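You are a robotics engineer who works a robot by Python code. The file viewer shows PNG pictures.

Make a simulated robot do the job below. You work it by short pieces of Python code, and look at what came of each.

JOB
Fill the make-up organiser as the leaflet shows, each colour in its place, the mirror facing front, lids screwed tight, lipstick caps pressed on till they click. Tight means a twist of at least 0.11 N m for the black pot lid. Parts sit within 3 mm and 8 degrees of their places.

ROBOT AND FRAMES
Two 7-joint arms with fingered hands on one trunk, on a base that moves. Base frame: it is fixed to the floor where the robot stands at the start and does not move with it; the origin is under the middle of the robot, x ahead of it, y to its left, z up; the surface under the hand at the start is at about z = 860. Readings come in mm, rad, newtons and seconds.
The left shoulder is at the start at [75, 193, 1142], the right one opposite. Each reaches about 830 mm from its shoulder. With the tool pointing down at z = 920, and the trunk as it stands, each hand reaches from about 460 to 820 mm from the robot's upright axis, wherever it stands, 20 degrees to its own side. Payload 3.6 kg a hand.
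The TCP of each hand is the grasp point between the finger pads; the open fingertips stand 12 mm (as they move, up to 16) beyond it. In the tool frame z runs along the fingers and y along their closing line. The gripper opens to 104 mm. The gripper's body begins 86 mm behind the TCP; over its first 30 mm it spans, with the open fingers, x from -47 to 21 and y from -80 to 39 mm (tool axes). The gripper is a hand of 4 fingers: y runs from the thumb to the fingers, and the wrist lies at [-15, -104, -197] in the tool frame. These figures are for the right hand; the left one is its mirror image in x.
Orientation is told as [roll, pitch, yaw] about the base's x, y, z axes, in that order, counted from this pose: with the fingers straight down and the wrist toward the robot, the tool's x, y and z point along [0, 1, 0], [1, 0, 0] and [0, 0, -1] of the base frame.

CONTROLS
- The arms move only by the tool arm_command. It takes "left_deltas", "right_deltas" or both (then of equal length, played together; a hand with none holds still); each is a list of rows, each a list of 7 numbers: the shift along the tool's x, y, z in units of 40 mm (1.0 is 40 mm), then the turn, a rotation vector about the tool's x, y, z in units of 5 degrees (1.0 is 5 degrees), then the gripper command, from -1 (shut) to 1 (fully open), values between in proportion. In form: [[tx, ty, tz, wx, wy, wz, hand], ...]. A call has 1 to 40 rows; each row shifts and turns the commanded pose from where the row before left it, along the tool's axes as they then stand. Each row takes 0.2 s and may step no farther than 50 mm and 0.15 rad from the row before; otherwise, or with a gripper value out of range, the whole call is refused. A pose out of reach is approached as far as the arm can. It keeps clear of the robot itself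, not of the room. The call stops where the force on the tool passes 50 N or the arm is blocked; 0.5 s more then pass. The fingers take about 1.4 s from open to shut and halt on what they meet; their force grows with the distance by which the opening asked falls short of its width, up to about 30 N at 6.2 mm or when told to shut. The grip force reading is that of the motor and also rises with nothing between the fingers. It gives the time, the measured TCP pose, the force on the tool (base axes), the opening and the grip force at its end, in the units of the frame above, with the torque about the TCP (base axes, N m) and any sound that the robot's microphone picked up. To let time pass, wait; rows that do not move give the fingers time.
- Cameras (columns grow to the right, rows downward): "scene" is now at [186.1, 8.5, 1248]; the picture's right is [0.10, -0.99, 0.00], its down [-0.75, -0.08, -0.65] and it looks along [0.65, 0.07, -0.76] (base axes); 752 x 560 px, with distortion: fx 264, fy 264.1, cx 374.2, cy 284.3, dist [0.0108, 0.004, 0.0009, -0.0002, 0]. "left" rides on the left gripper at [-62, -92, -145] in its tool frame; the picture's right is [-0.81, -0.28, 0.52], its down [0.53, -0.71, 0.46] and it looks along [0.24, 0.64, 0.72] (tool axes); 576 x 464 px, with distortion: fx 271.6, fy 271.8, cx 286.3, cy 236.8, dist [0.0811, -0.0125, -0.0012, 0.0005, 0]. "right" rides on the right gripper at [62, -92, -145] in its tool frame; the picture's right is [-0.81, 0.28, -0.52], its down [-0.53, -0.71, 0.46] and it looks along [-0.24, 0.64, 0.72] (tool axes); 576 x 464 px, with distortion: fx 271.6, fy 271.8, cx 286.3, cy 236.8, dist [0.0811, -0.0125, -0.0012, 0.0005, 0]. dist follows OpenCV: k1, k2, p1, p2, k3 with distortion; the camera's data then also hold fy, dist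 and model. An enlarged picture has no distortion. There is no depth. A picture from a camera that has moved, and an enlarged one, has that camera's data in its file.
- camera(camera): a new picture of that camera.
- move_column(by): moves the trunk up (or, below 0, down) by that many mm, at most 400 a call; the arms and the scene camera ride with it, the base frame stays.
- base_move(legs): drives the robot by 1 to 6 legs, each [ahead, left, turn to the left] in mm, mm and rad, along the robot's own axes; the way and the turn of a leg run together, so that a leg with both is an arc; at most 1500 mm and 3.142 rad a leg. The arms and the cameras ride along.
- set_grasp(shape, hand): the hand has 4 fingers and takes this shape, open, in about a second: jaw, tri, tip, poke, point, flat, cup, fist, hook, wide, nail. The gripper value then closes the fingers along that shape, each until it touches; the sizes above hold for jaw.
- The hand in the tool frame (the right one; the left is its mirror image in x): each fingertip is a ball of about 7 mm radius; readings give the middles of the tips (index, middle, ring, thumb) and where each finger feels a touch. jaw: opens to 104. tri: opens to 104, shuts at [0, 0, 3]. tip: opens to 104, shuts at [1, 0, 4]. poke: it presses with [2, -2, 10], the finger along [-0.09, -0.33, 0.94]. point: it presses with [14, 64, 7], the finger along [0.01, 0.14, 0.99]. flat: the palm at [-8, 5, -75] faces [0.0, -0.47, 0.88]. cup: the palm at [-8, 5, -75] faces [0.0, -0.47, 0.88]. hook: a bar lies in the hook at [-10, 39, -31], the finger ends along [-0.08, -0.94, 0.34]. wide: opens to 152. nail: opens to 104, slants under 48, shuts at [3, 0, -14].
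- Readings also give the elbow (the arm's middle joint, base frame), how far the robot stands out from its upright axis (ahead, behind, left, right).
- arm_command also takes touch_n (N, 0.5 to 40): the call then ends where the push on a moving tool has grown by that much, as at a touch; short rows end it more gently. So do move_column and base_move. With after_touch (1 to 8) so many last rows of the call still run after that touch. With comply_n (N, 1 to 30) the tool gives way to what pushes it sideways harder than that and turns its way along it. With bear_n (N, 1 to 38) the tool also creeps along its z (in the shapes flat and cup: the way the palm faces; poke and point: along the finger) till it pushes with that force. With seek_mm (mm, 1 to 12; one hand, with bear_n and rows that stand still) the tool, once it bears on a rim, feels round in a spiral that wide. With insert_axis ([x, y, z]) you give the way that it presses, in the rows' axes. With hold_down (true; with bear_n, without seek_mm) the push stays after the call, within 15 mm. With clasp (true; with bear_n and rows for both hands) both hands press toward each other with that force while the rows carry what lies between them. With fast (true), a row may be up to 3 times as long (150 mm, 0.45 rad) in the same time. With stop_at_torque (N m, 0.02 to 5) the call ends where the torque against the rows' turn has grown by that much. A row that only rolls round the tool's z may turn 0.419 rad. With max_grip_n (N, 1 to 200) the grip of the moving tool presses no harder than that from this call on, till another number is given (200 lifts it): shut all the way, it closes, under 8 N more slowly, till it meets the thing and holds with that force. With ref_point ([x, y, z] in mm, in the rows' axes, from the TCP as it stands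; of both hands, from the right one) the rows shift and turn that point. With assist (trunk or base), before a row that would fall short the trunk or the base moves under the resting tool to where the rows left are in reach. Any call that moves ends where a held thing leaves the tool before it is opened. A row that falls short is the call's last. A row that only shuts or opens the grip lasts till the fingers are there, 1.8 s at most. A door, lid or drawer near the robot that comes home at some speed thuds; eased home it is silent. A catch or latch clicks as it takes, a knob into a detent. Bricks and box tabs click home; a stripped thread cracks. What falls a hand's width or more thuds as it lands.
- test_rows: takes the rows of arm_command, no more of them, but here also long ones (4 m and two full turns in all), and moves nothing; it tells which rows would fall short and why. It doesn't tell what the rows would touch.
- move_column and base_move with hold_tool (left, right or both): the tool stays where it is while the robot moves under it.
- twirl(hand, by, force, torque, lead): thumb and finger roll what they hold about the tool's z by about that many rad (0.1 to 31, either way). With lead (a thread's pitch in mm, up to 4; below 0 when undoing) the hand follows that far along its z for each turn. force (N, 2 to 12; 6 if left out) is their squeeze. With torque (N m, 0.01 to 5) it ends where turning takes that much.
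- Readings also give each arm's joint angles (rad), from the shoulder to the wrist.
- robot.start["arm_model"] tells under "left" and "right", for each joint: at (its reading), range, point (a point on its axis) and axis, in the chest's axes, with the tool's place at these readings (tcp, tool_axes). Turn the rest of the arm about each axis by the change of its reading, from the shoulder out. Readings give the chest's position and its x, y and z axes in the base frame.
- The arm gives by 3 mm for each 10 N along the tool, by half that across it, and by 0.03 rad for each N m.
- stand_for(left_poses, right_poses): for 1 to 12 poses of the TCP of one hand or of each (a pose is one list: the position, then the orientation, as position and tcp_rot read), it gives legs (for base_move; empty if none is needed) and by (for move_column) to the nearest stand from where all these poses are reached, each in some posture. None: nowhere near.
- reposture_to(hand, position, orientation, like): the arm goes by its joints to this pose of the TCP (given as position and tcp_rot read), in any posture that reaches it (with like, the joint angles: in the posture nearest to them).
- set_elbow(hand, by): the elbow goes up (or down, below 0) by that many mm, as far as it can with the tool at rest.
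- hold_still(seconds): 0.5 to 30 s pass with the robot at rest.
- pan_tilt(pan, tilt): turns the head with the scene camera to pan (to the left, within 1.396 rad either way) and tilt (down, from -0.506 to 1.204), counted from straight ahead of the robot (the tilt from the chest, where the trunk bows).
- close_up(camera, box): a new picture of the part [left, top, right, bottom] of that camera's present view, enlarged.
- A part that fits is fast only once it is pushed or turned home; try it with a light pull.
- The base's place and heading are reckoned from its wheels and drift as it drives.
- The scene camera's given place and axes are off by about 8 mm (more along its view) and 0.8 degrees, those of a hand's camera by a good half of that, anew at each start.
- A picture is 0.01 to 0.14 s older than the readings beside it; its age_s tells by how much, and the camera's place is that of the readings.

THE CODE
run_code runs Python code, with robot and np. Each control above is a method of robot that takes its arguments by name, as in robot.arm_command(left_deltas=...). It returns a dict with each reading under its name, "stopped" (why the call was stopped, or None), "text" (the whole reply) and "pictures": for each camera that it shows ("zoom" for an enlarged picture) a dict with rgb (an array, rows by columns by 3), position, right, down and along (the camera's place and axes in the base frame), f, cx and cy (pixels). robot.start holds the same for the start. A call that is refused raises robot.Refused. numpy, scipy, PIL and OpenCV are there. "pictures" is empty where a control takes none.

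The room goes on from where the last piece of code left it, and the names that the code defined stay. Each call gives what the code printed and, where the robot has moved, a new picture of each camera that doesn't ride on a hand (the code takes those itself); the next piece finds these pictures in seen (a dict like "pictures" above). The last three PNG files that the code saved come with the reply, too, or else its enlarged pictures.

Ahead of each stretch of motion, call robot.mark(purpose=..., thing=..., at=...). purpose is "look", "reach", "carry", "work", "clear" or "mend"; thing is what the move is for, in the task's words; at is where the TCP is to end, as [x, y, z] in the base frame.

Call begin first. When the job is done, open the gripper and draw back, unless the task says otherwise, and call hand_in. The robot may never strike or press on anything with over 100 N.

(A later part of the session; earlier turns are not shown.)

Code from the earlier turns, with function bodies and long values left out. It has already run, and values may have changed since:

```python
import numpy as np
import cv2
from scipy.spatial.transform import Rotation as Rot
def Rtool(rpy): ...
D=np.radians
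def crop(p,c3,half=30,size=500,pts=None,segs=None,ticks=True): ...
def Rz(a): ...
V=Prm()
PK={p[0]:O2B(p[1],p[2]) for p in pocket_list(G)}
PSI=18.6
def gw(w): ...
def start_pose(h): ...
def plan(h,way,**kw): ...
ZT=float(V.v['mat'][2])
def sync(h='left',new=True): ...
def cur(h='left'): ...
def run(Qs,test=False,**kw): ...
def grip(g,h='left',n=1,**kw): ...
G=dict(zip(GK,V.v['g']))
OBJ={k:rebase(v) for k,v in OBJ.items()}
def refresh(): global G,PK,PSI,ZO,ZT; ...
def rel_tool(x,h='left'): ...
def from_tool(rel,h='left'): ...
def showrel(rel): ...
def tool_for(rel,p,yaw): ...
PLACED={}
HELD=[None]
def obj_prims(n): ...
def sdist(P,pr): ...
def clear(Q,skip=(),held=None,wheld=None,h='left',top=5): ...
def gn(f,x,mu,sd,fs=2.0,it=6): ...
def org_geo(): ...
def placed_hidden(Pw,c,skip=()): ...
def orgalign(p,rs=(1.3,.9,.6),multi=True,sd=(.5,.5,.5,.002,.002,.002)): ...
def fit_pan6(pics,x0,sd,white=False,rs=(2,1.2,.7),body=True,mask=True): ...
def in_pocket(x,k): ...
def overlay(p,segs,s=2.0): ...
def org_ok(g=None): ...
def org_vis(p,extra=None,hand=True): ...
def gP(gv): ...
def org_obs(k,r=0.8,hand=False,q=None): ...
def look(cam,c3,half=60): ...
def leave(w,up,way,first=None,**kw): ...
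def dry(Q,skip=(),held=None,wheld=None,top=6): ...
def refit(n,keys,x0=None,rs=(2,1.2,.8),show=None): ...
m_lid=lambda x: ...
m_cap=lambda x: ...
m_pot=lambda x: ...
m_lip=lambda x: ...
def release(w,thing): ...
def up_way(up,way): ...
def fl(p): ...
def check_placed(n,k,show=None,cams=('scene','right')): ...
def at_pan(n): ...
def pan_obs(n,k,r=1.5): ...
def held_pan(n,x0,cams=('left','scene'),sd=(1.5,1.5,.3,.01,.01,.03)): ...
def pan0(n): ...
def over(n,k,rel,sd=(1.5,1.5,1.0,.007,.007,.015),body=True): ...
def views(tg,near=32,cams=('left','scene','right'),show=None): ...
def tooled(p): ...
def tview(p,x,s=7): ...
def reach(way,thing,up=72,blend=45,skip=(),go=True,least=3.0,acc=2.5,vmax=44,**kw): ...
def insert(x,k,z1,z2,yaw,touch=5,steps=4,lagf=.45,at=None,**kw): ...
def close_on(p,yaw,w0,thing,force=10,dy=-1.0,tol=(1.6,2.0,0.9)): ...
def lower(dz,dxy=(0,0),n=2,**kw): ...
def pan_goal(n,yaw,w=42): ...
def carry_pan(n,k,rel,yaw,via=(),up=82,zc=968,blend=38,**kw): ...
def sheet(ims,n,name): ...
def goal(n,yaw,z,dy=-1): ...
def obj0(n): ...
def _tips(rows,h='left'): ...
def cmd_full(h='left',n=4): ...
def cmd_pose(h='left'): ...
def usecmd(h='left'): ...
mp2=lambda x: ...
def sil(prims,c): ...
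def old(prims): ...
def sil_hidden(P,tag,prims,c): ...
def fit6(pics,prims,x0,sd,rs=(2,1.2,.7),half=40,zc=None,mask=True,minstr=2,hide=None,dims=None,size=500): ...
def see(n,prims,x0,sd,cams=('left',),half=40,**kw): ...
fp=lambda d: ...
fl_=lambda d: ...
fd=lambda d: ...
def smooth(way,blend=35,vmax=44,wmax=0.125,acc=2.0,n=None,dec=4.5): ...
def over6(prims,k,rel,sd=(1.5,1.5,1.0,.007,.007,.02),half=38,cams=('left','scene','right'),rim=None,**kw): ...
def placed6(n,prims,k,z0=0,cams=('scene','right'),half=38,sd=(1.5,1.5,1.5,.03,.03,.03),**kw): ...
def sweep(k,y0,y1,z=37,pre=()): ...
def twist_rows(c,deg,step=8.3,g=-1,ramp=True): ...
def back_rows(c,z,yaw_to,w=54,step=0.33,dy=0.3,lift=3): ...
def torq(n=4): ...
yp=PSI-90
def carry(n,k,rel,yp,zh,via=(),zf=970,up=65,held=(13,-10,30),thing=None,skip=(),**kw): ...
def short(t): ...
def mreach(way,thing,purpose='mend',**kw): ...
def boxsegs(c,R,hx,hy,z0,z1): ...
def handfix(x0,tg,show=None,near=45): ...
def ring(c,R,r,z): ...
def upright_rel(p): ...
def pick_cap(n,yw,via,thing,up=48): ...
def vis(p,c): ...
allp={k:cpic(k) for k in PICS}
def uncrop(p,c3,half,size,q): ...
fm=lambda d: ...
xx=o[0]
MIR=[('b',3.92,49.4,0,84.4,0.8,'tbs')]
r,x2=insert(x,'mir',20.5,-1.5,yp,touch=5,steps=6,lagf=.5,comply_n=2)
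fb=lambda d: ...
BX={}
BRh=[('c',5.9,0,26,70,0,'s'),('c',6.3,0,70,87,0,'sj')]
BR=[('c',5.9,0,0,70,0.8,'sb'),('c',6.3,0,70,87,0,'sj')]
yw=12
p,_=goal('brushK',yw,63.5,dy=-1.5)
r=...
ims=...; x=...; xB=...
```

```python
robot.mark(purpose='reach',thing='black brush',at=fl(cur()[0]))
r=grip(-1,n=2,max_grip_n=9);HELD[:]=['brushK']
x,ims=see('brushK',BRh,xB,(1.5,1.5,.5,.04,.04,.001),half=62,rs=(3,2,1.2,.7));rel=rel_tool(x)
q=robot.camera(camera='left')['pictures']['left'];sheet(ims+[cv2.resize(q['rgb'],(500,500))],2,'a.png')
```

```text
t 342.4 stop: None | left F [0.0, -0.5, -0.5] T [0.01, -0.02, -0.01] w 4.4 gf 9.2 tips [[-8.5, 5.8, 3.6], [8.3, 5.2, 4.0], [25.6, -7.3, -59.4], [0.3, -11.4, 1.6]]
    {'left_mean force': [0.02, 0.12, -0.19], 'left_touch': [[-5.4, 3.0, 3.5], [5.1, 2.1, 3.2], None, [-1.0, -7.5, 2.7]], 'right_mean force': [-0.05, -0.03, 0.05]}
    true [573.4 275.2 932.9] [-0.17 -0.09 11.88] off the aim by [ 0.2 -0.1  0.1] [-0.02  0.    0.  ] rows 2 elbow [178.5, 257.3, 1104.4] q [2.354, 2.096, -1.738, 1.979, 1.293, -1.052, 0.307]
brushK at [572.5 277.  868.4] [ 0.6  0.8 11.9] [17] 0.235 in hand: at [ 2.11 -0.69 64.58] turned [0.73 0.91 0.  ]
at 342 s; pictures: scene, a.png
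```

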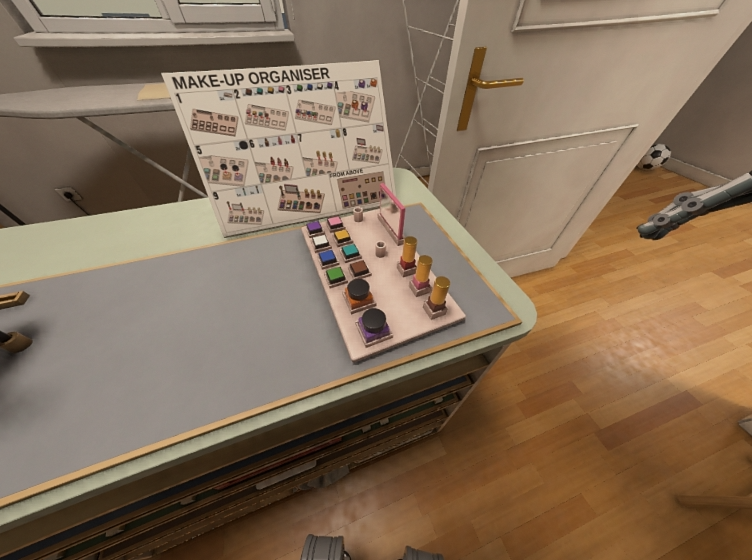

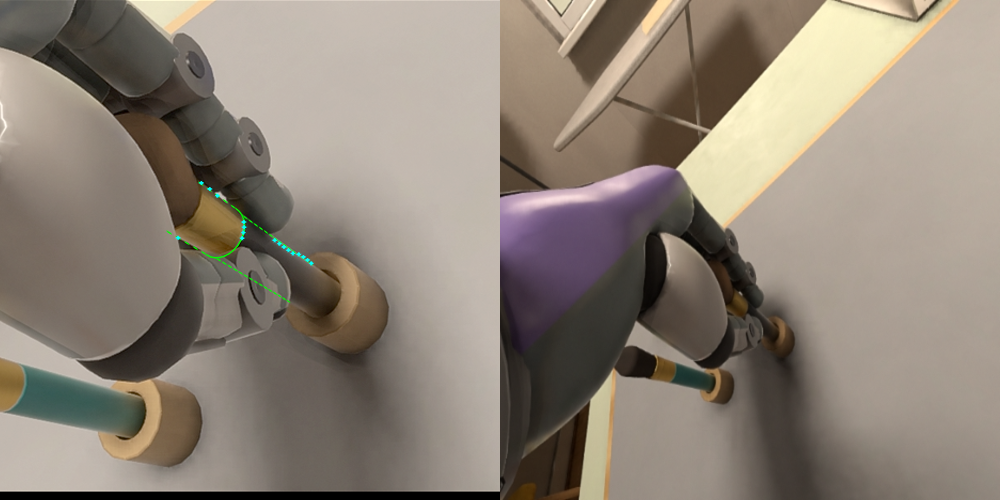

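```python
usecmd();s=start_pose('left');Q=np.tile(s,(5,1));Q[:,2]+=[4,11,19,28,38]
robot.mark(purpose='carry',thing='black brush, out of its holder',at=fl(Q[-1,:3]))
r=run({'left':Q})
rel=upright_rel([0.3,-1.0,64.3])
x,ims=see('brushK',BR,from_tool(rel),(2,2,.7,.04,.04,.001),half=62,rs=(4,3,2,1.2,.7));rel=rel_tool(x)
q=robot.camera(camera='left')['pictures']['left'];sheet(ims+[cv2.resize(q['rgb'],(500,500))],2,'a.png')
```

```text
t 343.8 stop: None | left F [0.3, 0.1, -0.1] T [-0.02, -0.06, -0.01] w 3.6 gf 8.9 tips [[-8.1, 5.0, 4.1], [8.3, 5.2, 4.0], [25.7, -5.4, -65.0], [-0.6, -13.3, 1.7]]
    {'left_touch': [[-4.7, 3.2, 3.5], [4.2, 1.8, 4.1], None, [-0.5, -6.6, 4.0]]}
    true [573.8 275.7 971.1] [-0.19 -0.17 11.83] off the aim by [-0.2 -0.8 -0.2] [-0.18 -0.16 -0.14] rows 5 elbow [182.3, 259.2, 1108.4] q [2.344, 2.077, -1.611, 1.976, 1.351, -1.155, 0.297]
brushK at [570.2 276.6 906.7] [ 0.6  2.9 11.8] [43] 0.146 in hand: at [ 1.78 -3.56 64.29] turned [0.82 3.09 0.01]
at 344 s; pictures: scene, a.png
```

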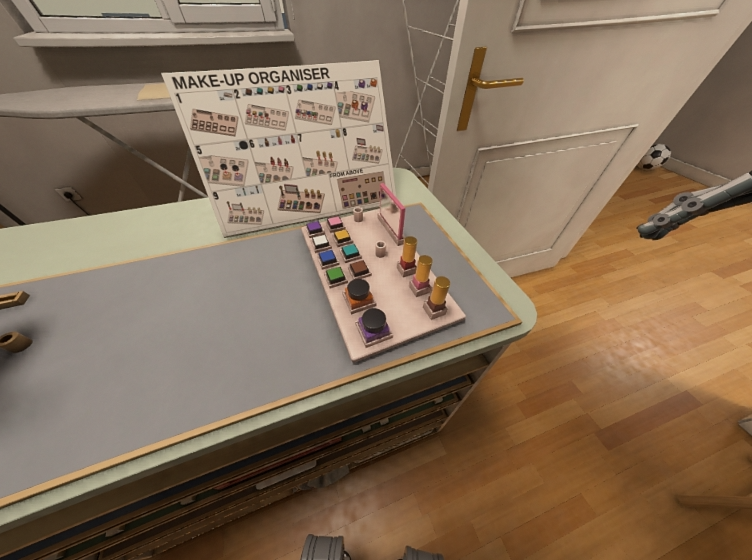

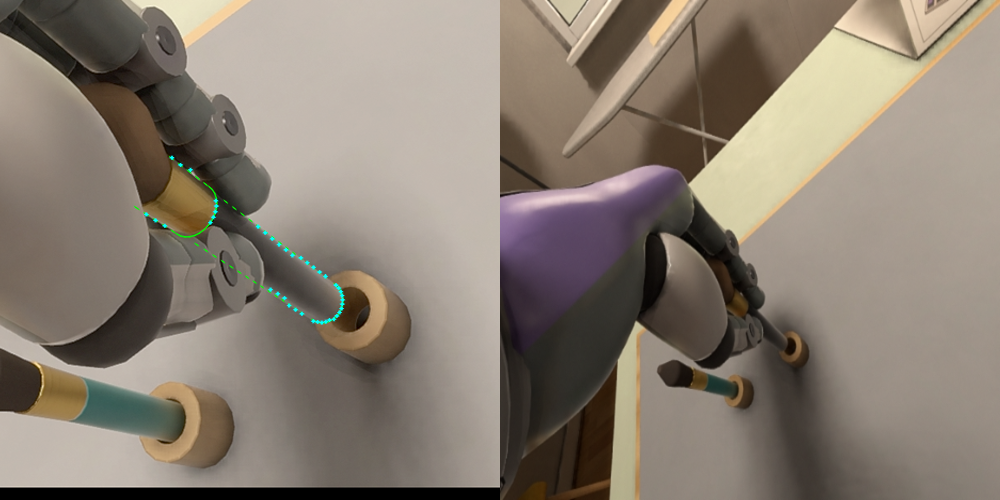

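```python
rel=upright_rel([0.8,-2.5,64.3]);rel=(rel[0]@Rot.from_euler('xyz',[D(.4),D(1.5),0]).as_matrix(),rel[1])
for k in('b0','b1'):
  for yw in (-15,0,12,25):
    usecmd();pa,ra=tool_for(rel,PK[k],yw)
    Q=plan('left',[(640,180,1005,yw),(pa[0]-10,pa[1]+40,1010,yw),(pa[0],pa[1],1000,yw),(pa[0],pa[1],pa[2],yw)],blend=30,acc=2)
    Q=np.vstack([Q,np.r_[Q[-1,:6],gw(42)],np.r_[Q[-1,:2],Q[-1,2]+40,Q[-1,3:6],gw(42)]])
    print(k,yw,short(run({'left':Q},test=True)),clear(Q,skip=['brushK','brushT'],top=4))
sync(new=False)
```

```text
b0 -15 ok [('mirror', (27.5, 18, 'hand')), ('b0', (27.8, 19, 'hand')), ('pink', (46.0, 20, 'hand')), ('yellow', (48.9, 20, 'hand'))]
b0 0 ok [('b0', (27.8, 19, 'hand')), ('mirror', (32.0, 17, 'hand')), ('pink', (49.8, 20, 'hand')), ('yellow', (51.4, 20, 'hand'))]
b0 12 ok [('b0', (27.8, 19, 'hand')), ('mirror', (34.2, 19, 'hand')), ('pink', (50.0, 19, 'hand')), ('mir', (52.9, 19, 'hand'))]
b0 25 ok [('b0', (27.8, 19, 'hand')), ('mirror', (31.0, 20, 'hand')), ('pink', (48.7, 20, 'hand')), ('plate', (53.8, 19, 'hand'))]
b1 -15 ok [('mirror', (6.7, 21, 'hand')), ('b1', (27.8, 20, 'hand')), ('capA', (35.0, 21, 'hand')), ('lipR', (40.7, 21, 'hand'))]
b1 0 ok [('mirror', (15.1, 20, 'hand')), ('capA', (25.8, 20, 'hand')), ('b1', (27.8, 19, 'hand')), ('lipR', (32.0, 20, 'hand'))]
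b1 12 ok [('capA', (19.1, 20, 'hand')), ('mirror', (23.1, 20, 'hand')), ('lipR', (25.5, 20, 'hand')), ('b1', (27.8, 19, 'hand'))]
b1 25 ok [('capA', (13.3, 20, 'hand')), ('lipR', (19.9, 20, 'hand')), ('b1', (27.8, 19, 'hand')), ('mirror', (30.0, 18, 'hand'))]
at 344 s; pictures: scene
```

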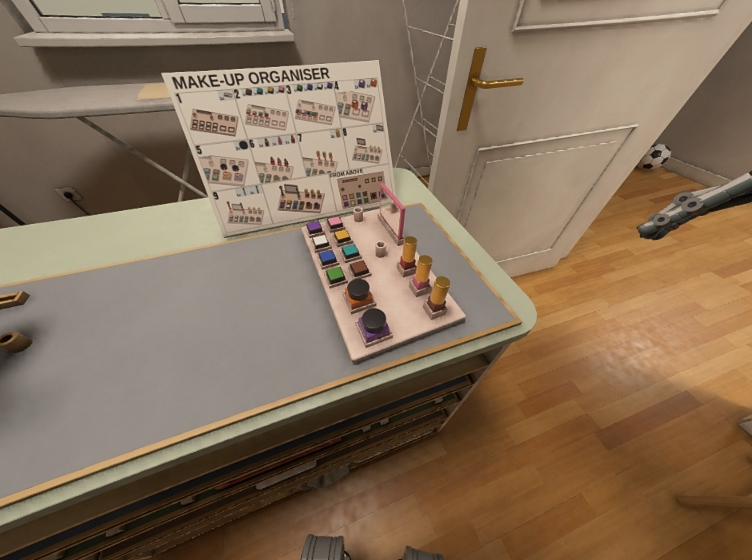

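```python
r=carry('brushK','b0',rel,12,35,via=[(640,170,1003,12),(790,-150,1008,12)],zf=1006,up=12,held=(7,-54,64),thing='black brush')
if r and not r['stopped']:
    x,ims=over6(BR,'b0',rel,sd=(3,3,1.0,.04,.04,.001),half=62,rs=(5,4,3,2,1.2,.7),size=600);sheet(ims,3,'a.png')
```

```text
18 rows ok [('b0', (9.2, 18, 'hand')), ('holder', (15.9, 1, 'hand')), ('brushT', (32.4, 1, 'hand')), ('plate', (35.2, 18, 'hand')), ('mirror', (35.9, 18, 'hand')), ('mat', (39.9, 1, 'hand')), ('pink', (40.6, 15, 'hand')), ('purple', (42.7, 13, 'hand'))]
t 347.7 stop: None | left F [0.5, 0.7, 0.0] T [0.0, -0.02, 0.05] w 3.7 gf 9.1 tips [[-8.1, 5.0, 4.1], [8.3, 5.2, 4.0], [24.8, -4.4, -65.7], [-0.1, -12.5, 1.8]]
    {'left_touch': [[-5.3, 3.3, 4.3], [4.6, 1.9, 4.1], None, [-1.6, -5.8, 3.1]]}
    true [ 843.1 -243.9  984. ] [-0.23 -1.37 11.96] off the aim by [-0.4  1.2 -0.7] [ 0.17  0.13 -0.06] rows 18 elbow [565.6, -15.1, 1176.7] q [2.21, 0.358, -1.648, 1.248, 1.038, -1.381, 1.333]
   left [ 0.2 -0.1 -0.3 -0.3 -0.8 -0.1] (57, 55) 0.03
   scene [ 0.1  0.1 -0.1 -0.1  0.2  0. ] 151 0.047
   right [ 0.6 -0.3  0.2  0.3  1.3  0. ] 142 0.06
[43, 37, 40] 0.162 in hand: at [-0.41 -4.7  61.71] turned [-0.22  3.38  0.01]
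against b0 : X,Y,Z [ 2.54 -0.52 36.83] tilt [-0.46  2.01] yaw -6.94
at 348 s; pictures: scene, a.png
```

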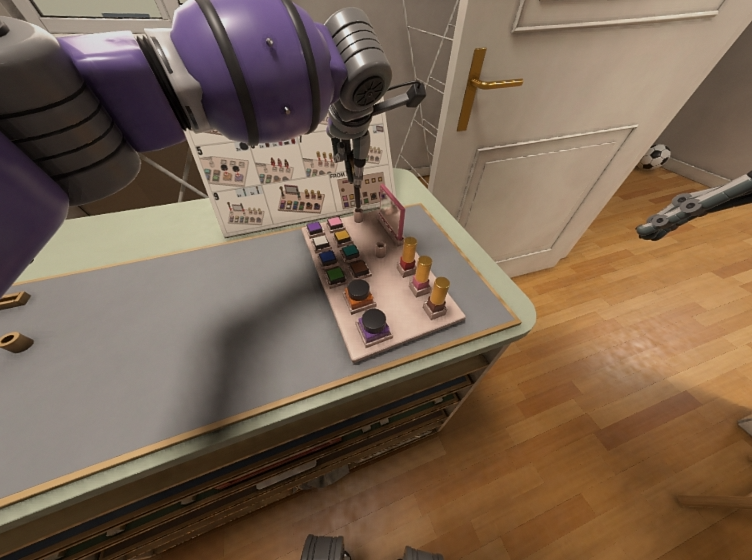

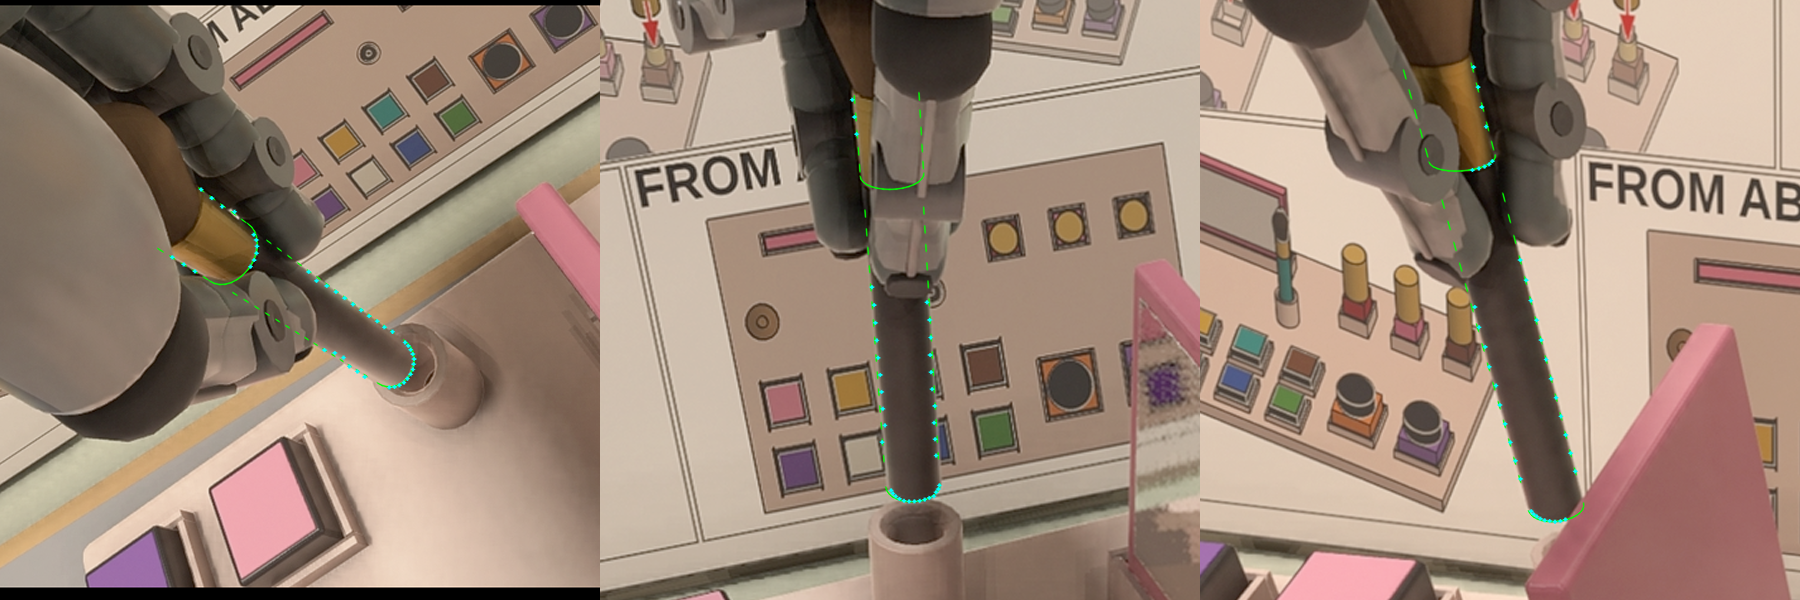

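```python
def brfit(k,x,rs=(2,1.2,.7),d0=(5.9,6.3,70,1.0),cams=('left','scene','right')):
    vs=views(np.r_[PK[k][:2],x[2]+35],near=70,cams=cams);vs=[v[0] if isinstance(v,(list,tuple)) else v for v in vs]
    fb=lambda d:[('c',d[0],0,0,d[2],d[3],'sb'),('c',d[1],0,d[2],d[2]+17,0,'sj')]
    o=fit6(vs,fb,np.r_[x[:6],d0],(2,2,2,.03,.03,.001,.4,.4,2,.7),rs=rs,half=62,zc=40,dims=True,size=600)
    print(o[0][6:],o[1],o[2]);in_pocket(o[0][:6],k);showrel(rel_tool(o[0][:6]));return o[0],vs
xx,vs=brfit('b0',x)
I3=np.eye(3);Rb=Rot.from_euler('xyz',xx[3:6]).as_matrix()
sg=[ring(PK['b0'],I3,G['br'],G['bh']),ring(PK['b0'],I3,G['br'],0),ring(PK['b0'],I3,6.5,G['bh']-1.2),ring(xx[:3],Rb,xx[6],1)]
sheet([crop(v,PK['b0']+[0,0,28],half=24,size=600,segs=sg,ticks=False) for v in vs],3,'c.png')
```

```text
left [ 0.2 -0.1 -0.3 -0.2 -0.8 -0.1] (57, 55) 0.032
   scene [ 0.1 -0.  -0.1 -0.1  0.2  0.1] 154 0.045
   right [ 0.6 -0.3  0.3  0.2  1.3  0.1] 136 0.075
[ 5.649  6.276 69.793  1.644] [42, 39, 44] 0.093
against b0 : X,Y,Z [ 3.08 -0.17 36.61] tilt [-0.85  2.67] yaw -6.94
in hand: at [-0.82 -5.2  61.91] turned [-0.62  4.04  0.01]
at 348 s; pictures: c.png
```

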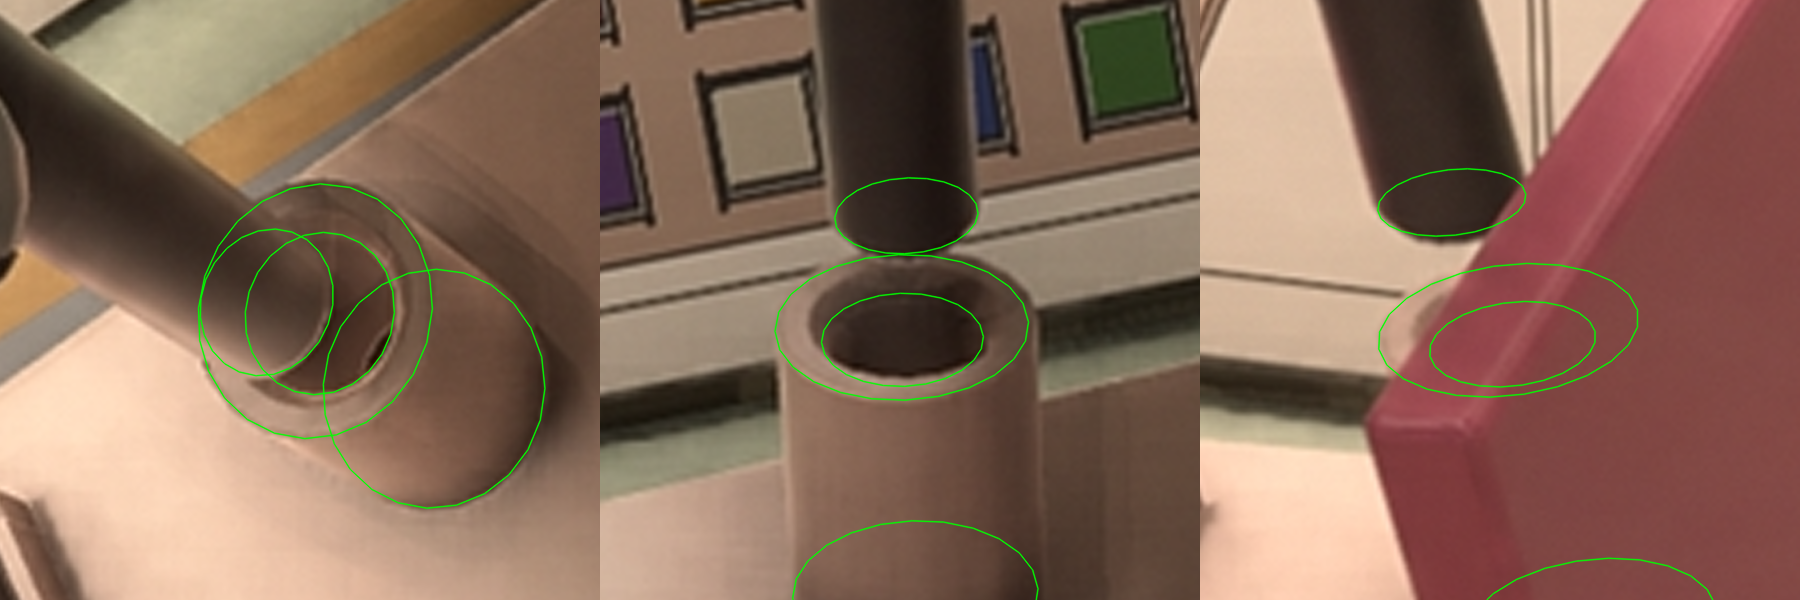

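```python
BR=[('c',5.7,0,0,69.8,1.6,'sb'),('c',6.28,0,69.8,86.8,0,'sj')];x=xx[:6].copy();Ro=Rz(V.v['org'][3])
robot.mark(purpose='carry',thing='black brush into the far tube',at=fl(PK['b0']+[0,0,62]))
r,x2=insert(x,'b0',33,-1.5,12,touch=4,steps=8,lagf=.4,comply_n=2,at=PK['b0']+Ro@[0.2,0.3,0])
BRs=[('c',5.85,0,27,69.8,0,'s'),('c',6.28,0,69.8,86.8,0,'sj')]
x,ims=over6(BRs if x2[2]<ZO+20 else BR,'b0',rel_tool(x2),sd=(2,2,2,.04,.04,.001),half=62,rs=(3,2,1.2,.7),size=600);sheet(ims,3,'a.png')
```

```text
t 349.8 stop: None | left F [-0.1, 0.1, 2.6] T [-0.01, 0.0, -0.01] w 3.8 gf 8.9 tips [[-8.1, 5.0, 4.1], [8.3, 5.2, 4.0], [24.8, -4.4, -65.7], [-0.1, -12.5, 1.8]]
    {'left_touch': [[-4.3, 3.6, 3.4], [5.0, 2.3, 4.7], None, [-0.5, -6.3, 2.7]]}
    true [ 844.  -245.4  949.2] [ 0.29 -4.38 11.83] off the aim by [ 1.  -1.1  3.3] [-0.33 -0.34 -0.11] rows 8 elbow [566.1, -11.7, 1157.7] q [2.149, 0.365, -1.682, 1.299, 0.929, -1.344, 1.419]
against b0 : X,Y,Z [-0.57  1.34  1.76] tilt [-0.33 -0.34] yaw -7.02
lag [-0.5  1.1 -0.8] -> [ 0.8 -0.3  2.2]
   left [ 0.1  0.8 -0.  -2.  -0.1 -1.7] (49, 49) 0.017
   scene [ 0.1  0.  -0.1 -0.1  0.1 -0. ] 164 0.047
   right [ 0.6 -0.4  0.3  0.2  1.2  0.2] 141 0.064
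[20, 18, 21] 0.1 in hand: at [ 0.34 -5.74 63.26] turned [-0.58  4.32  0.01]
against b0 : X,Y,Z [-0.28  0.13  0.38] tilt [-0.29 -0.06] yaw -7.02
at 350 s; pictures: scene, a.png
```

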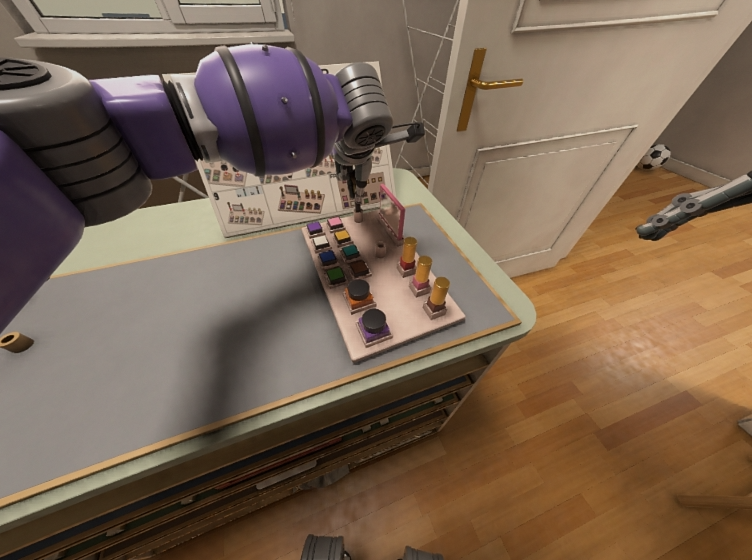

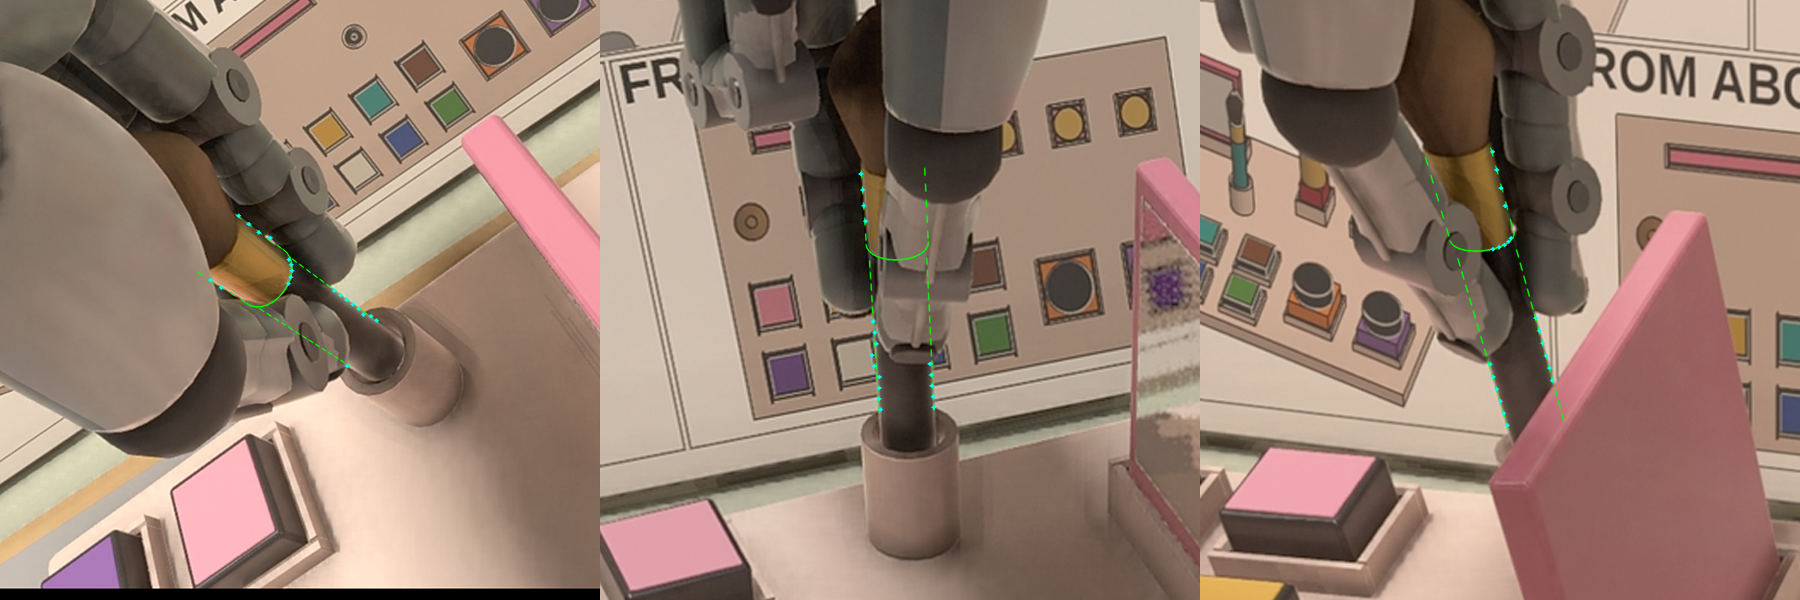

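```python
r=release(46,'black brush')
HELD[:]=[None];PLACED['brushK']=[PK['b0'][0],PK['b0'][1],0,ZO];print(obj_prims('brushK'))
yw=12;p,_=goal('brushT',yw,63.5,dy=-1.5);s=start_pose('left')
r=reach([(s[0]-2,s[1],s[2]+88,12,None,(0,D(-2))),(640,120,1032,yw,gw(42),(0,0)),(p[0]+2,p[1]-8,1025,yw),(p[0],p[1],990,yw),(p[0],p[1],p[2],yw)],'teal brush',up=60,blend=22,acc=2,least=1.0)
if r:
    x,ims=see('brushT',BRh,obj0('brushT'),(2,2,.7,.015,.015,.001),half=62,rs=(3,2,1.2,.7));xB=x.copy()
    sheet(ims,1,'a.png');print(cmd_pose())
```

```text
t 351.4 stop: None | left F [-0.4, 0.3, -0.2] T [-0.01, -0.01, 0.03] w 46.9 gf 0.0 tips [[-8.2, 30.7, 3.2], [9.1, 29.4, 3.9], [25.6, -6.6, -56.4], [-0.2, -31.4, 3.5]]
    {'left_mean force': [-0.08, 0.21, 1.38], 'right_mean force': [-0.02, 0.12, 0.11]}
    true [ 841.9 -245.6  946.6] [ 0.18 -4.33 11.91] off the aim by [-2.  -0.2 -2.6] [-0.11  0.05  0.08] rows 1 elbow [568.9, -12.4, 1158.6] q [2.145, 0.363, -1.682, 1.299, 0.929, -1.344, 1.421]
[('c', np.float64(842.6398661373564), np.float64(-244.8895456695848), 6, np.float64(885.357798625399), np.float64(975.357798625399)), ('c', np.float64(842.6398661373564), np.float64(-244.8895456695848), 13, np.float64(975.357798625399), np.float64(1003.357798625399))]
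23 rows ok [('brushK', (2.9, 1, 'hand')), ('brushT', (7.5, 23, 'hand')), ('b0', (30.7, 1, 'hand')), ('holder', (31.8, 23, 'hand')), ('mirror', (39.7, 1, 'hand')), ('plate', (51.6, 1, 'hand')), ('pink', (51.8, 1, 'hand')), ('yellow', (52.1, 1, 'hand'))]
t 356.5 stop: None | left F [-0.2, 0.4, -0.1] T [0.0, 0.04, -0.01] w 40.9 gf 0.0 tips [[-8.1, 28.2, 3.8], [9.5, 28.0, 4.1], [24.4, -6.9, -54.5], [0.1, -28.3, 2.9]]
    true [553.  345.4 933.7] [ 0.16 -0.2  12.11] off the aim by [-1.8  1.4  0.8] [ 0.16 -0.2   0.11] rows 23 elbow [172.5, 254.6, 1088.7] q [2.461, 2.136, -1.754, 1.765, 1.391, -1.087, 0.017]
brushT at [554.2 344.1 869. ] [-0.3 -0.2 12.1] [55] 0.123 in hand: at [-1.62  0.71 64.65] turned [-0.44 -0.03  0.  ]
[[554.828 344.    932.906]]
at 356 s; pictures: scene, a.png
```

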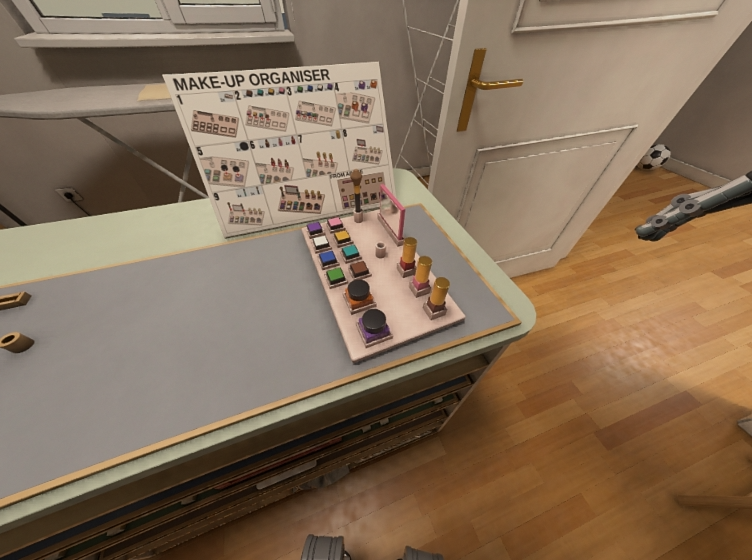

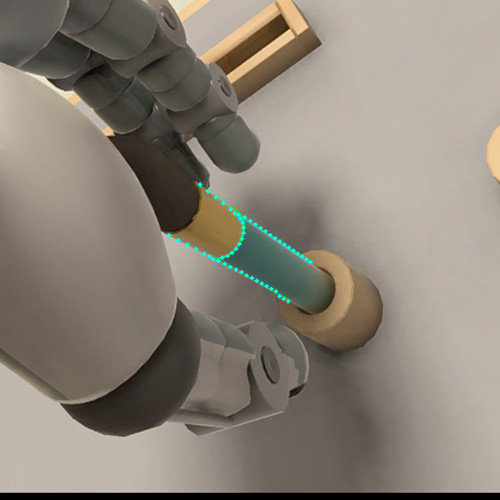

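```python
usecmd();s=start_pose('left');Q=np.tile(s,(3,1));Q[:,:3]+=Rtool(s[3:6])@[-0.4,0,0];Q[0,6]=gw(28);Q[1:,6]=-1
robot.mark(purpose='reach',thing='teal brush',at=fl(Q[-1,:3]))
r=run({'left':Q},max_grip_n=9);HELD[:]=['brushT']
tt=r['left_touch'];print(tt)
if tt[0] is not None and tt[1] is not None and tt[3] is not None and r['left_grasp_force']>5:
    usecmd();s=start_pose('left');Q=np.tile(s,(5,1));Q[:,2]+=[4,11,19,28,38]
    robot.mark(purpose='carry',thing='teal brush, out of its holder',at=fl(Q[-1,:3]))
    r=run({'left':Q})
    rel=upright_rel([0,-2.0,64.0])
    x,ims=see('brushT',BR,from_tool(rel),(2,2,.7,.04,.04,.001),half=62,rs=(4,3,2,1.2,.7));rel=rel_tool(x)
    q=robot.camera(camera='left')['pictures']['left'];sheet(ims+[cv2.resize(q['rgb'],(500,500))],2,'a.png')
```

```text
t 358.8 stop: None | left F [-0.4, -0.1, 0.6] T [-0.01, -0.03, -0.01] w 3.8 gf 6.9 tips [[-9.0, 8.0, 3.9], [7.8, 7.3, 4.6], [24.8, -7.1, -58.6], [1.2, -11.0, 3.2]]
    {'left_mean force': [-0.04, -0.15, 0.27], 'left_touch': [[-5.1, 4.3, 4.3], [4.1, 3.4, 3.6], None, [-0.4, -6.1, 2.8]], 'right_mean force': [-0.02, -0.21, 0.11]}
    true [555.2 343.9 932.6] [-0.07 -0.09 12.14] off the aim by [ 0.3  0.3 -0.3] [-0.07 -0.09  0.12] rows 3 elbow [175.0, 253.7, 1086.6] q [2.461, 2.133, -1.754, 1.763, 1.393, -1.087, 0.017]
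[[-5.1, 4.3, 4.3], [4.1, 3.4, 3.6], None, [-0.4, -6.1, 2.8]]
t 360.3 stop: None | left F [0.0, -0.6, 0.0] T [0.0, -0.02, 0.01] w 2.1 gf 9.0 tips [[-10.2, 8.2, 4.7], [9.0, 5.1, 2.9], [25.0, -4.9, -65.7], [1.0, -10.2, 3.0]]
    {'left_touch': [[-5.8, 5.0, 3.9], [4.1, 3.6, 2.5], None, [-1.0, -4.4, 3.2]]}
    true [556.1 342.8 972.4] [ 0.15 -0.11 12.01] off the aim by [ 1.2 -0.8  1.4] [ 0.14 -0.11 -0.01] rows 5 elbow [179.6, 257.7, 1096.8] q [2.435, 2.105, -1.632, 1.763, 1.422, -1.185, 0.03]
brushT at [551.8 344.3 908.6] [ 2.8  5.  12. ] [50] 0.099 in hand: at [ 2.2  -4.03 63.81] turned [ 2.69  5.14 -0.01]
at 360 s; pictures: scene, a.png
```

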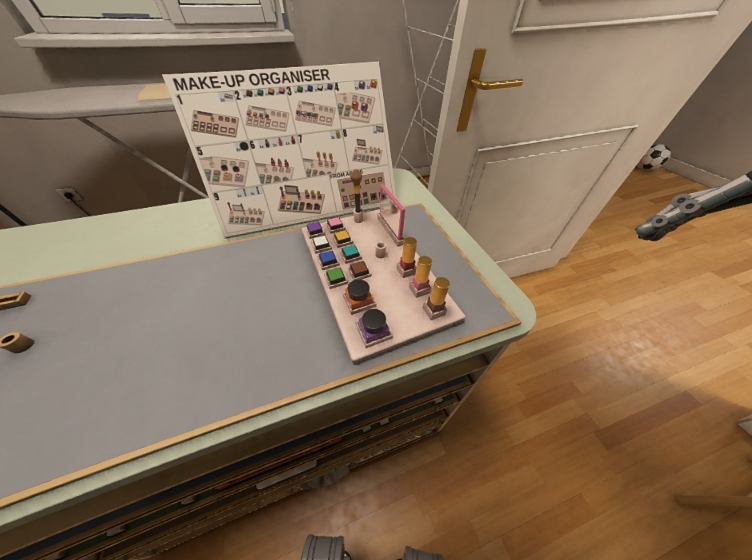

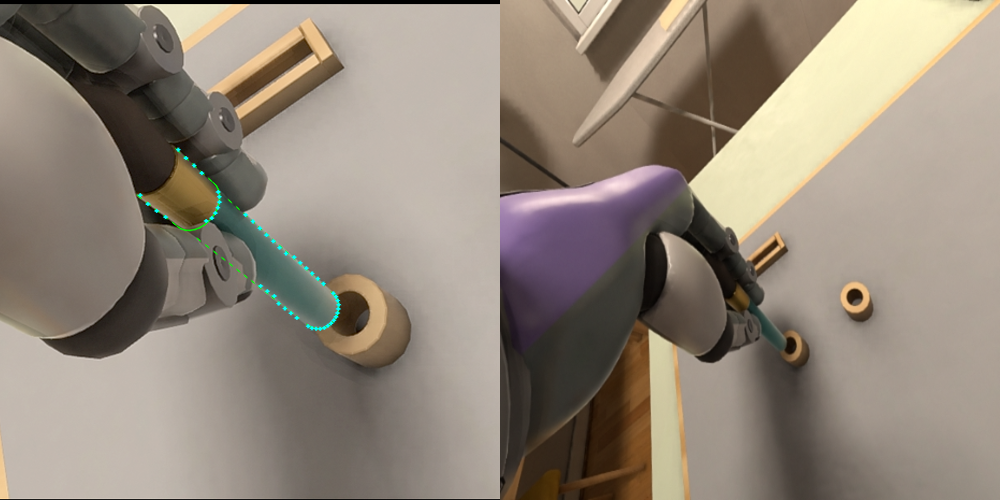

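```python
r=carry('brushT','b1',rel,10,36,via=[(625,170,1003,11),(715,-190,1008,10)],zf=1006,up=12,held=(9,-54,64),thing='teal brush')
if r and not r['stopped']:
    x,ims=over6(BR,'b1',rel,sd=(3,3,1.5,.05,.05,.001),half=62,rs=(6,5,4,3,2,1.2,.7),size=600);sheet(ims,3,'a.png')
```

```text
20 rows ok [('b1', (9.4, 20, 'hand')), ('holder', (15.6, 1, 'hand')), ('mirror', (33.2, 20, 'hand')), ('plate', (35.4, 20, 'hand')), ('mir', (39.2, 20, 'hand')), ('mat', (39.6, 1, 'hand')), ('teal', (40.1, 17, 'hand')), ('blue', (42.7, 15, 'hand'))]
t 364.6 stop: None | left F [0.7, -0.9, -1.6] T [0.0, 0.01, -0.03] w 1.0 gf 8.8 tips [[-10.7, 6.6, 4.6], [8.9, 5.7, 3.9], [25.0, -4.9, -65.7], [1.0, -10.2, 3.0]]
    {'left_touch': [[-5.2, 3.7, 4.4], [4.0, 3.7, 3.9], None, [-0.8, -5.5, 2.5]]}
    true [ 722.5 -283.9  986.3] [-2.61 -5.12 10.47] off the aim by [-0.  1.  1.] [0.09 0.01 0.22] rows 20 elbow [563.4, 6.1, 1193.0] q [2.283, 0.415, -1.693, 1.803, 0.993, -1.574, 1.77]
   left [ 0.4  0.3  0.2 -0.1  0.3 -0.4] (84, 74) 0.028
   scene [ 0.2  0.1 -0.2  0.1  0.1 -0.2] 167 0.035
   right [ 0.6 -0.3  0.2  0.4  1.4 -0.1] 146 0.083
[46, 38, 45] 0.08 in hand: at [-0.08 -5.48 63.79] turned [1.01 6.13 0.03]
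against b1 : X,Y,Z [ 1.48  1.02 37.  ] tilt [-1.6  1. ] yaw -8.66
at 365 s; pictures: scene, a.png
```

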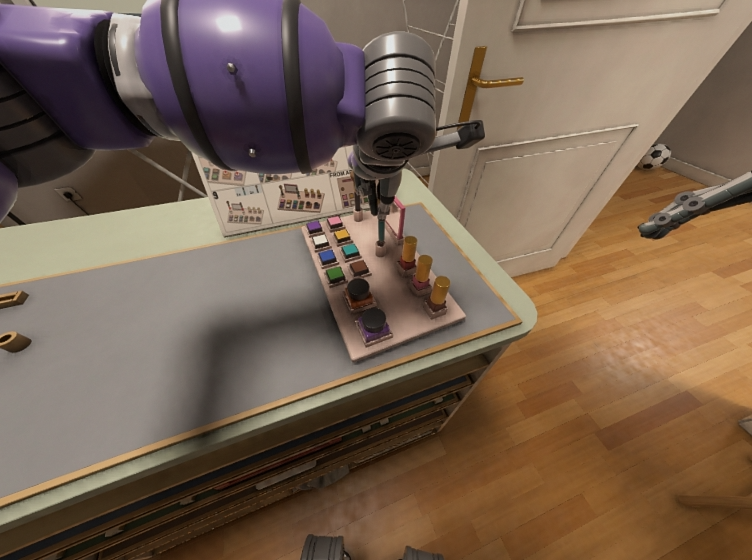

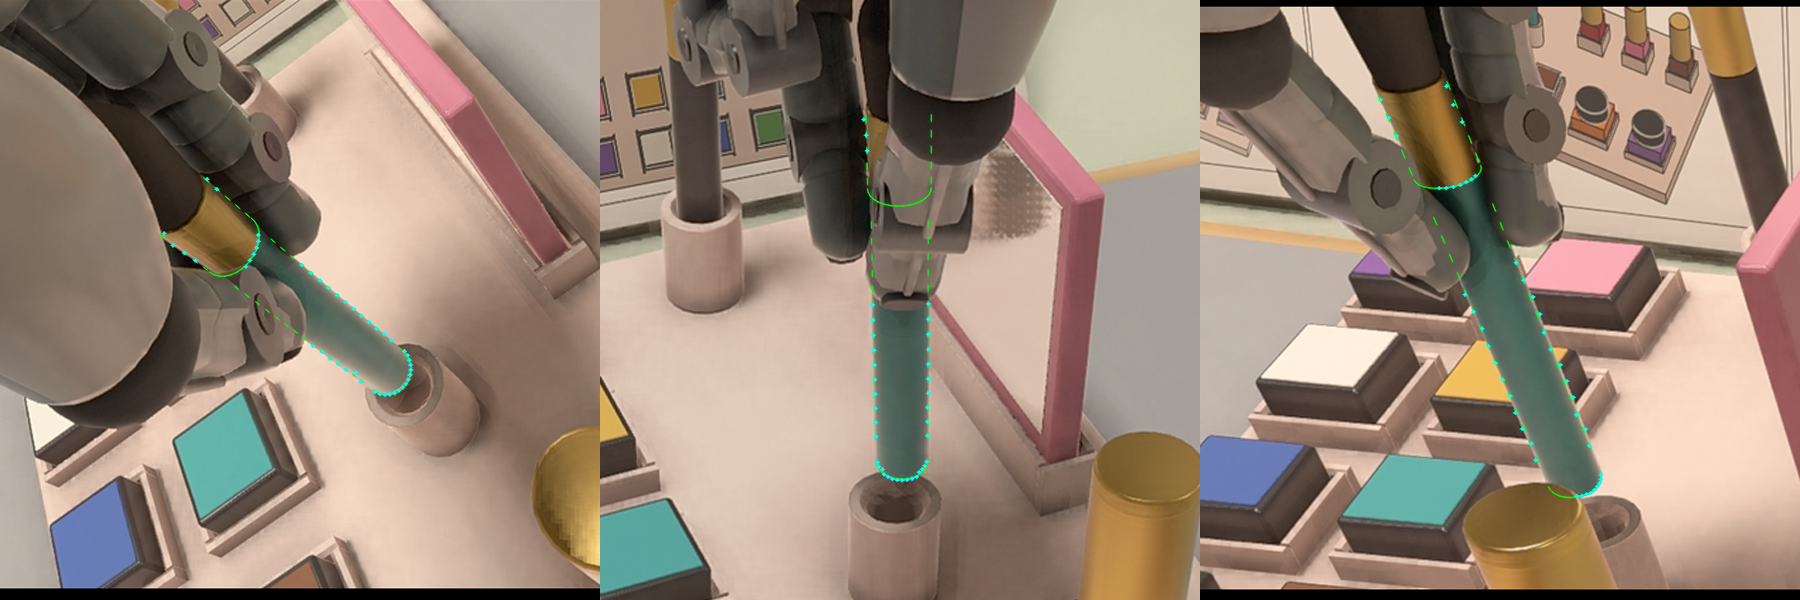

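```python
pa,ra=tool_for(rel_tool(x),PK['b1'],10);Q=np.array([np.r_[pa+[0,0,20],ra,-1],np.r_[pa-[0,0,2],ra,-1],np.r_[pa-[0,0,2],ra,gw(38)],np.r_[pa+[0,0,40],ra,gw(38)]])
c=clear(Q,skip=['brushT'],top=4);print(c)
if c[0][1][0]>5:
    robot.mark(purpose='carry',thing='teal brush into the near tube',at=fl(pa))
    r,x2=insert(x,'b1',33,-1.5,10,touch=4,steps=8,lagf=.4,comply_n=2,at=PK['b1']+Ro@[0,0.1,0])
    x,ims=over6(BRs if x2[2]<ZO+20 else BR,'b1',rel_tool(x2),sd=(2,2,2,.04,.04,.001),half=62,rs=(3,2,1.2,.7),size=600);sheet(ims,3,'a.png')
```

```text
[('capA', (19.6, 3, 'hand')), ('b1', (24.4, 3, 'hand')), ('mirror', (24.6, 3, 'hand')), ('lipR', (25.5, 3, 'hand'))]
t 366.7 stop: None | left F [-0.4, -0.5, 4.0] T [-0.02, 0.03, -0.01] w 1.1 gf 8.9 tips [[-10.3, 7.8, 4.1], [9.0, 4.9, 3.3], [25.0, -4.9, -65.7], [0.0, -9.3, 2.7]]
    {'left_touch': [[-5.8, 5.7, 3.7], [3.2, 2.9, 2.7], None, [-1.3, -4.2, 2.8]]}
    true [ 722.2 -284.7  949.4] [-1.07 -6.12  9.77] off the aim by [-0.4 -0.6  1.5] [-0.06  0.01 -0.31] rows 8 elbow [565.4, -2.0, 1174.1] q [2.218, 0.396, -1.738, 1.803, 0.909, -1.562, 1.798]
against b1 : X,Y,Z [0.64 0.15 0.03] tilt [-0.06  0.01] yaw -9.2
lag [-0.1  0.7  0.8] -> [-0.8 -0.2  2.2]
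   left [ 0.2  0.1  0.2  0.7  0.4 -0.8] (47, 43) 0.027
   scene [ 0.2  0.1 -0.2  0.   0.  -0. ] 152 0.026
   right [ 0.6 -0.3  0.2  0.3  1.3  0.1] 124 0.092
[22, 12, 24] 0.1 in hand: at [ 0.18 -4.61 63.58] turned [1.26 6.42 0.04]
against b1 : X,Y,Z [-0.24  0.02  0.33] tilt [0.18 0.3 ] yaw -9.2
at 367 s; pictures: scene, a.png
```

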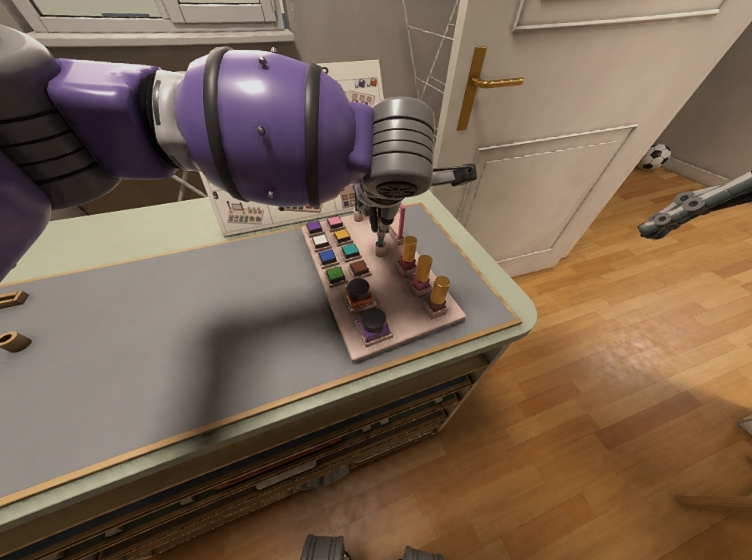

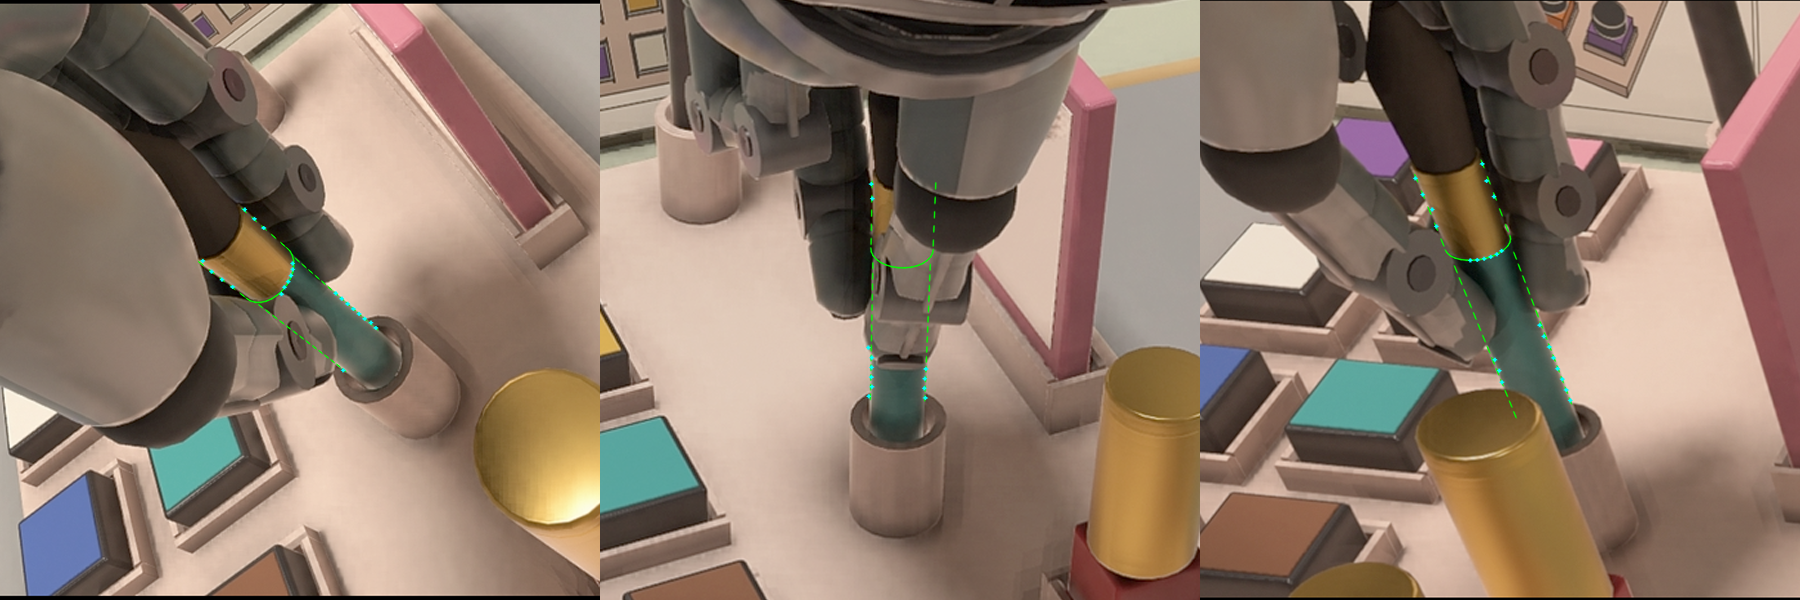

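```python
r=release(42,'teal brush')
HELD[:]=[None];PLACED['brushT']=[PK['b1'][0],PK['b1'][1],0,ZO];s=start_pose('left')
r=mreach([(s[0]-1,s[1],s[2]+90,10,None,(0,D(-3))),(670,-130,1050,2,gw(70),(0,0)),(590,110,1040,-10,1.0,(0,0))],'hand away from the filled organiser',purpose='clear',up=60,blend=22,least=1.0)
```

```text
t 368.3 stop: None | left F [0.9, -0.2, -0.1] T [-0.03, -0.01, 0.03] w 42.2 gf 0.0 tips [[-9.4, 28.4, 5.1], [9.2, 27.8, 3.6], [25.0, -7.4, -54.7], [-0.8, -29.5, 2.6]]
    {'left_mean force': [0.08, -0.14, 1.17], 'right_mean force': [-0.12, -0.03, 0.04]}
    true [ 722.7 -284.5  946.6] [-1.15 -6.07  9.79] off the aim by [ 0.5  0.2 -2.8] [-0.07  0.05  0.02] rows 1 elbow [567.3, -4.1, 1169.6] q [2.215, 0.396, -1.74, 1.805, 0.906, -1.56, 1.801]
16 rows ok [('brushT', (9.8, 1, 'hand')), ('capA', (19.5, 1, 'hand')), ('mirror', (24.3, 1, 'hand')), ('lipR', (25.4, 1, 'hand')), ('b1', (29.9, 1, 'hand')), ('lip0', (42.4, 1, 'hand'))]
Traceback (most recent call last):
  File "code189", line 3, in <module>
    r=mreach([(s[0]-1,s[1],s[2]+90,10,None,(0,D(-3))),(670,-130,1050,2,gw(70),(0,0)),(590,110,1040,-10,1.0,(0,0))],'hand away from the filled organiser',purpose='clear',up=60,blend=22,least=1.0)
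  File "code138", line 9, in mreach
    if go and t=='ok' and c[0][1][0]>=least:
                          ~^^^
IndexError: list index out of range
at 368 s; pictures: scene
```

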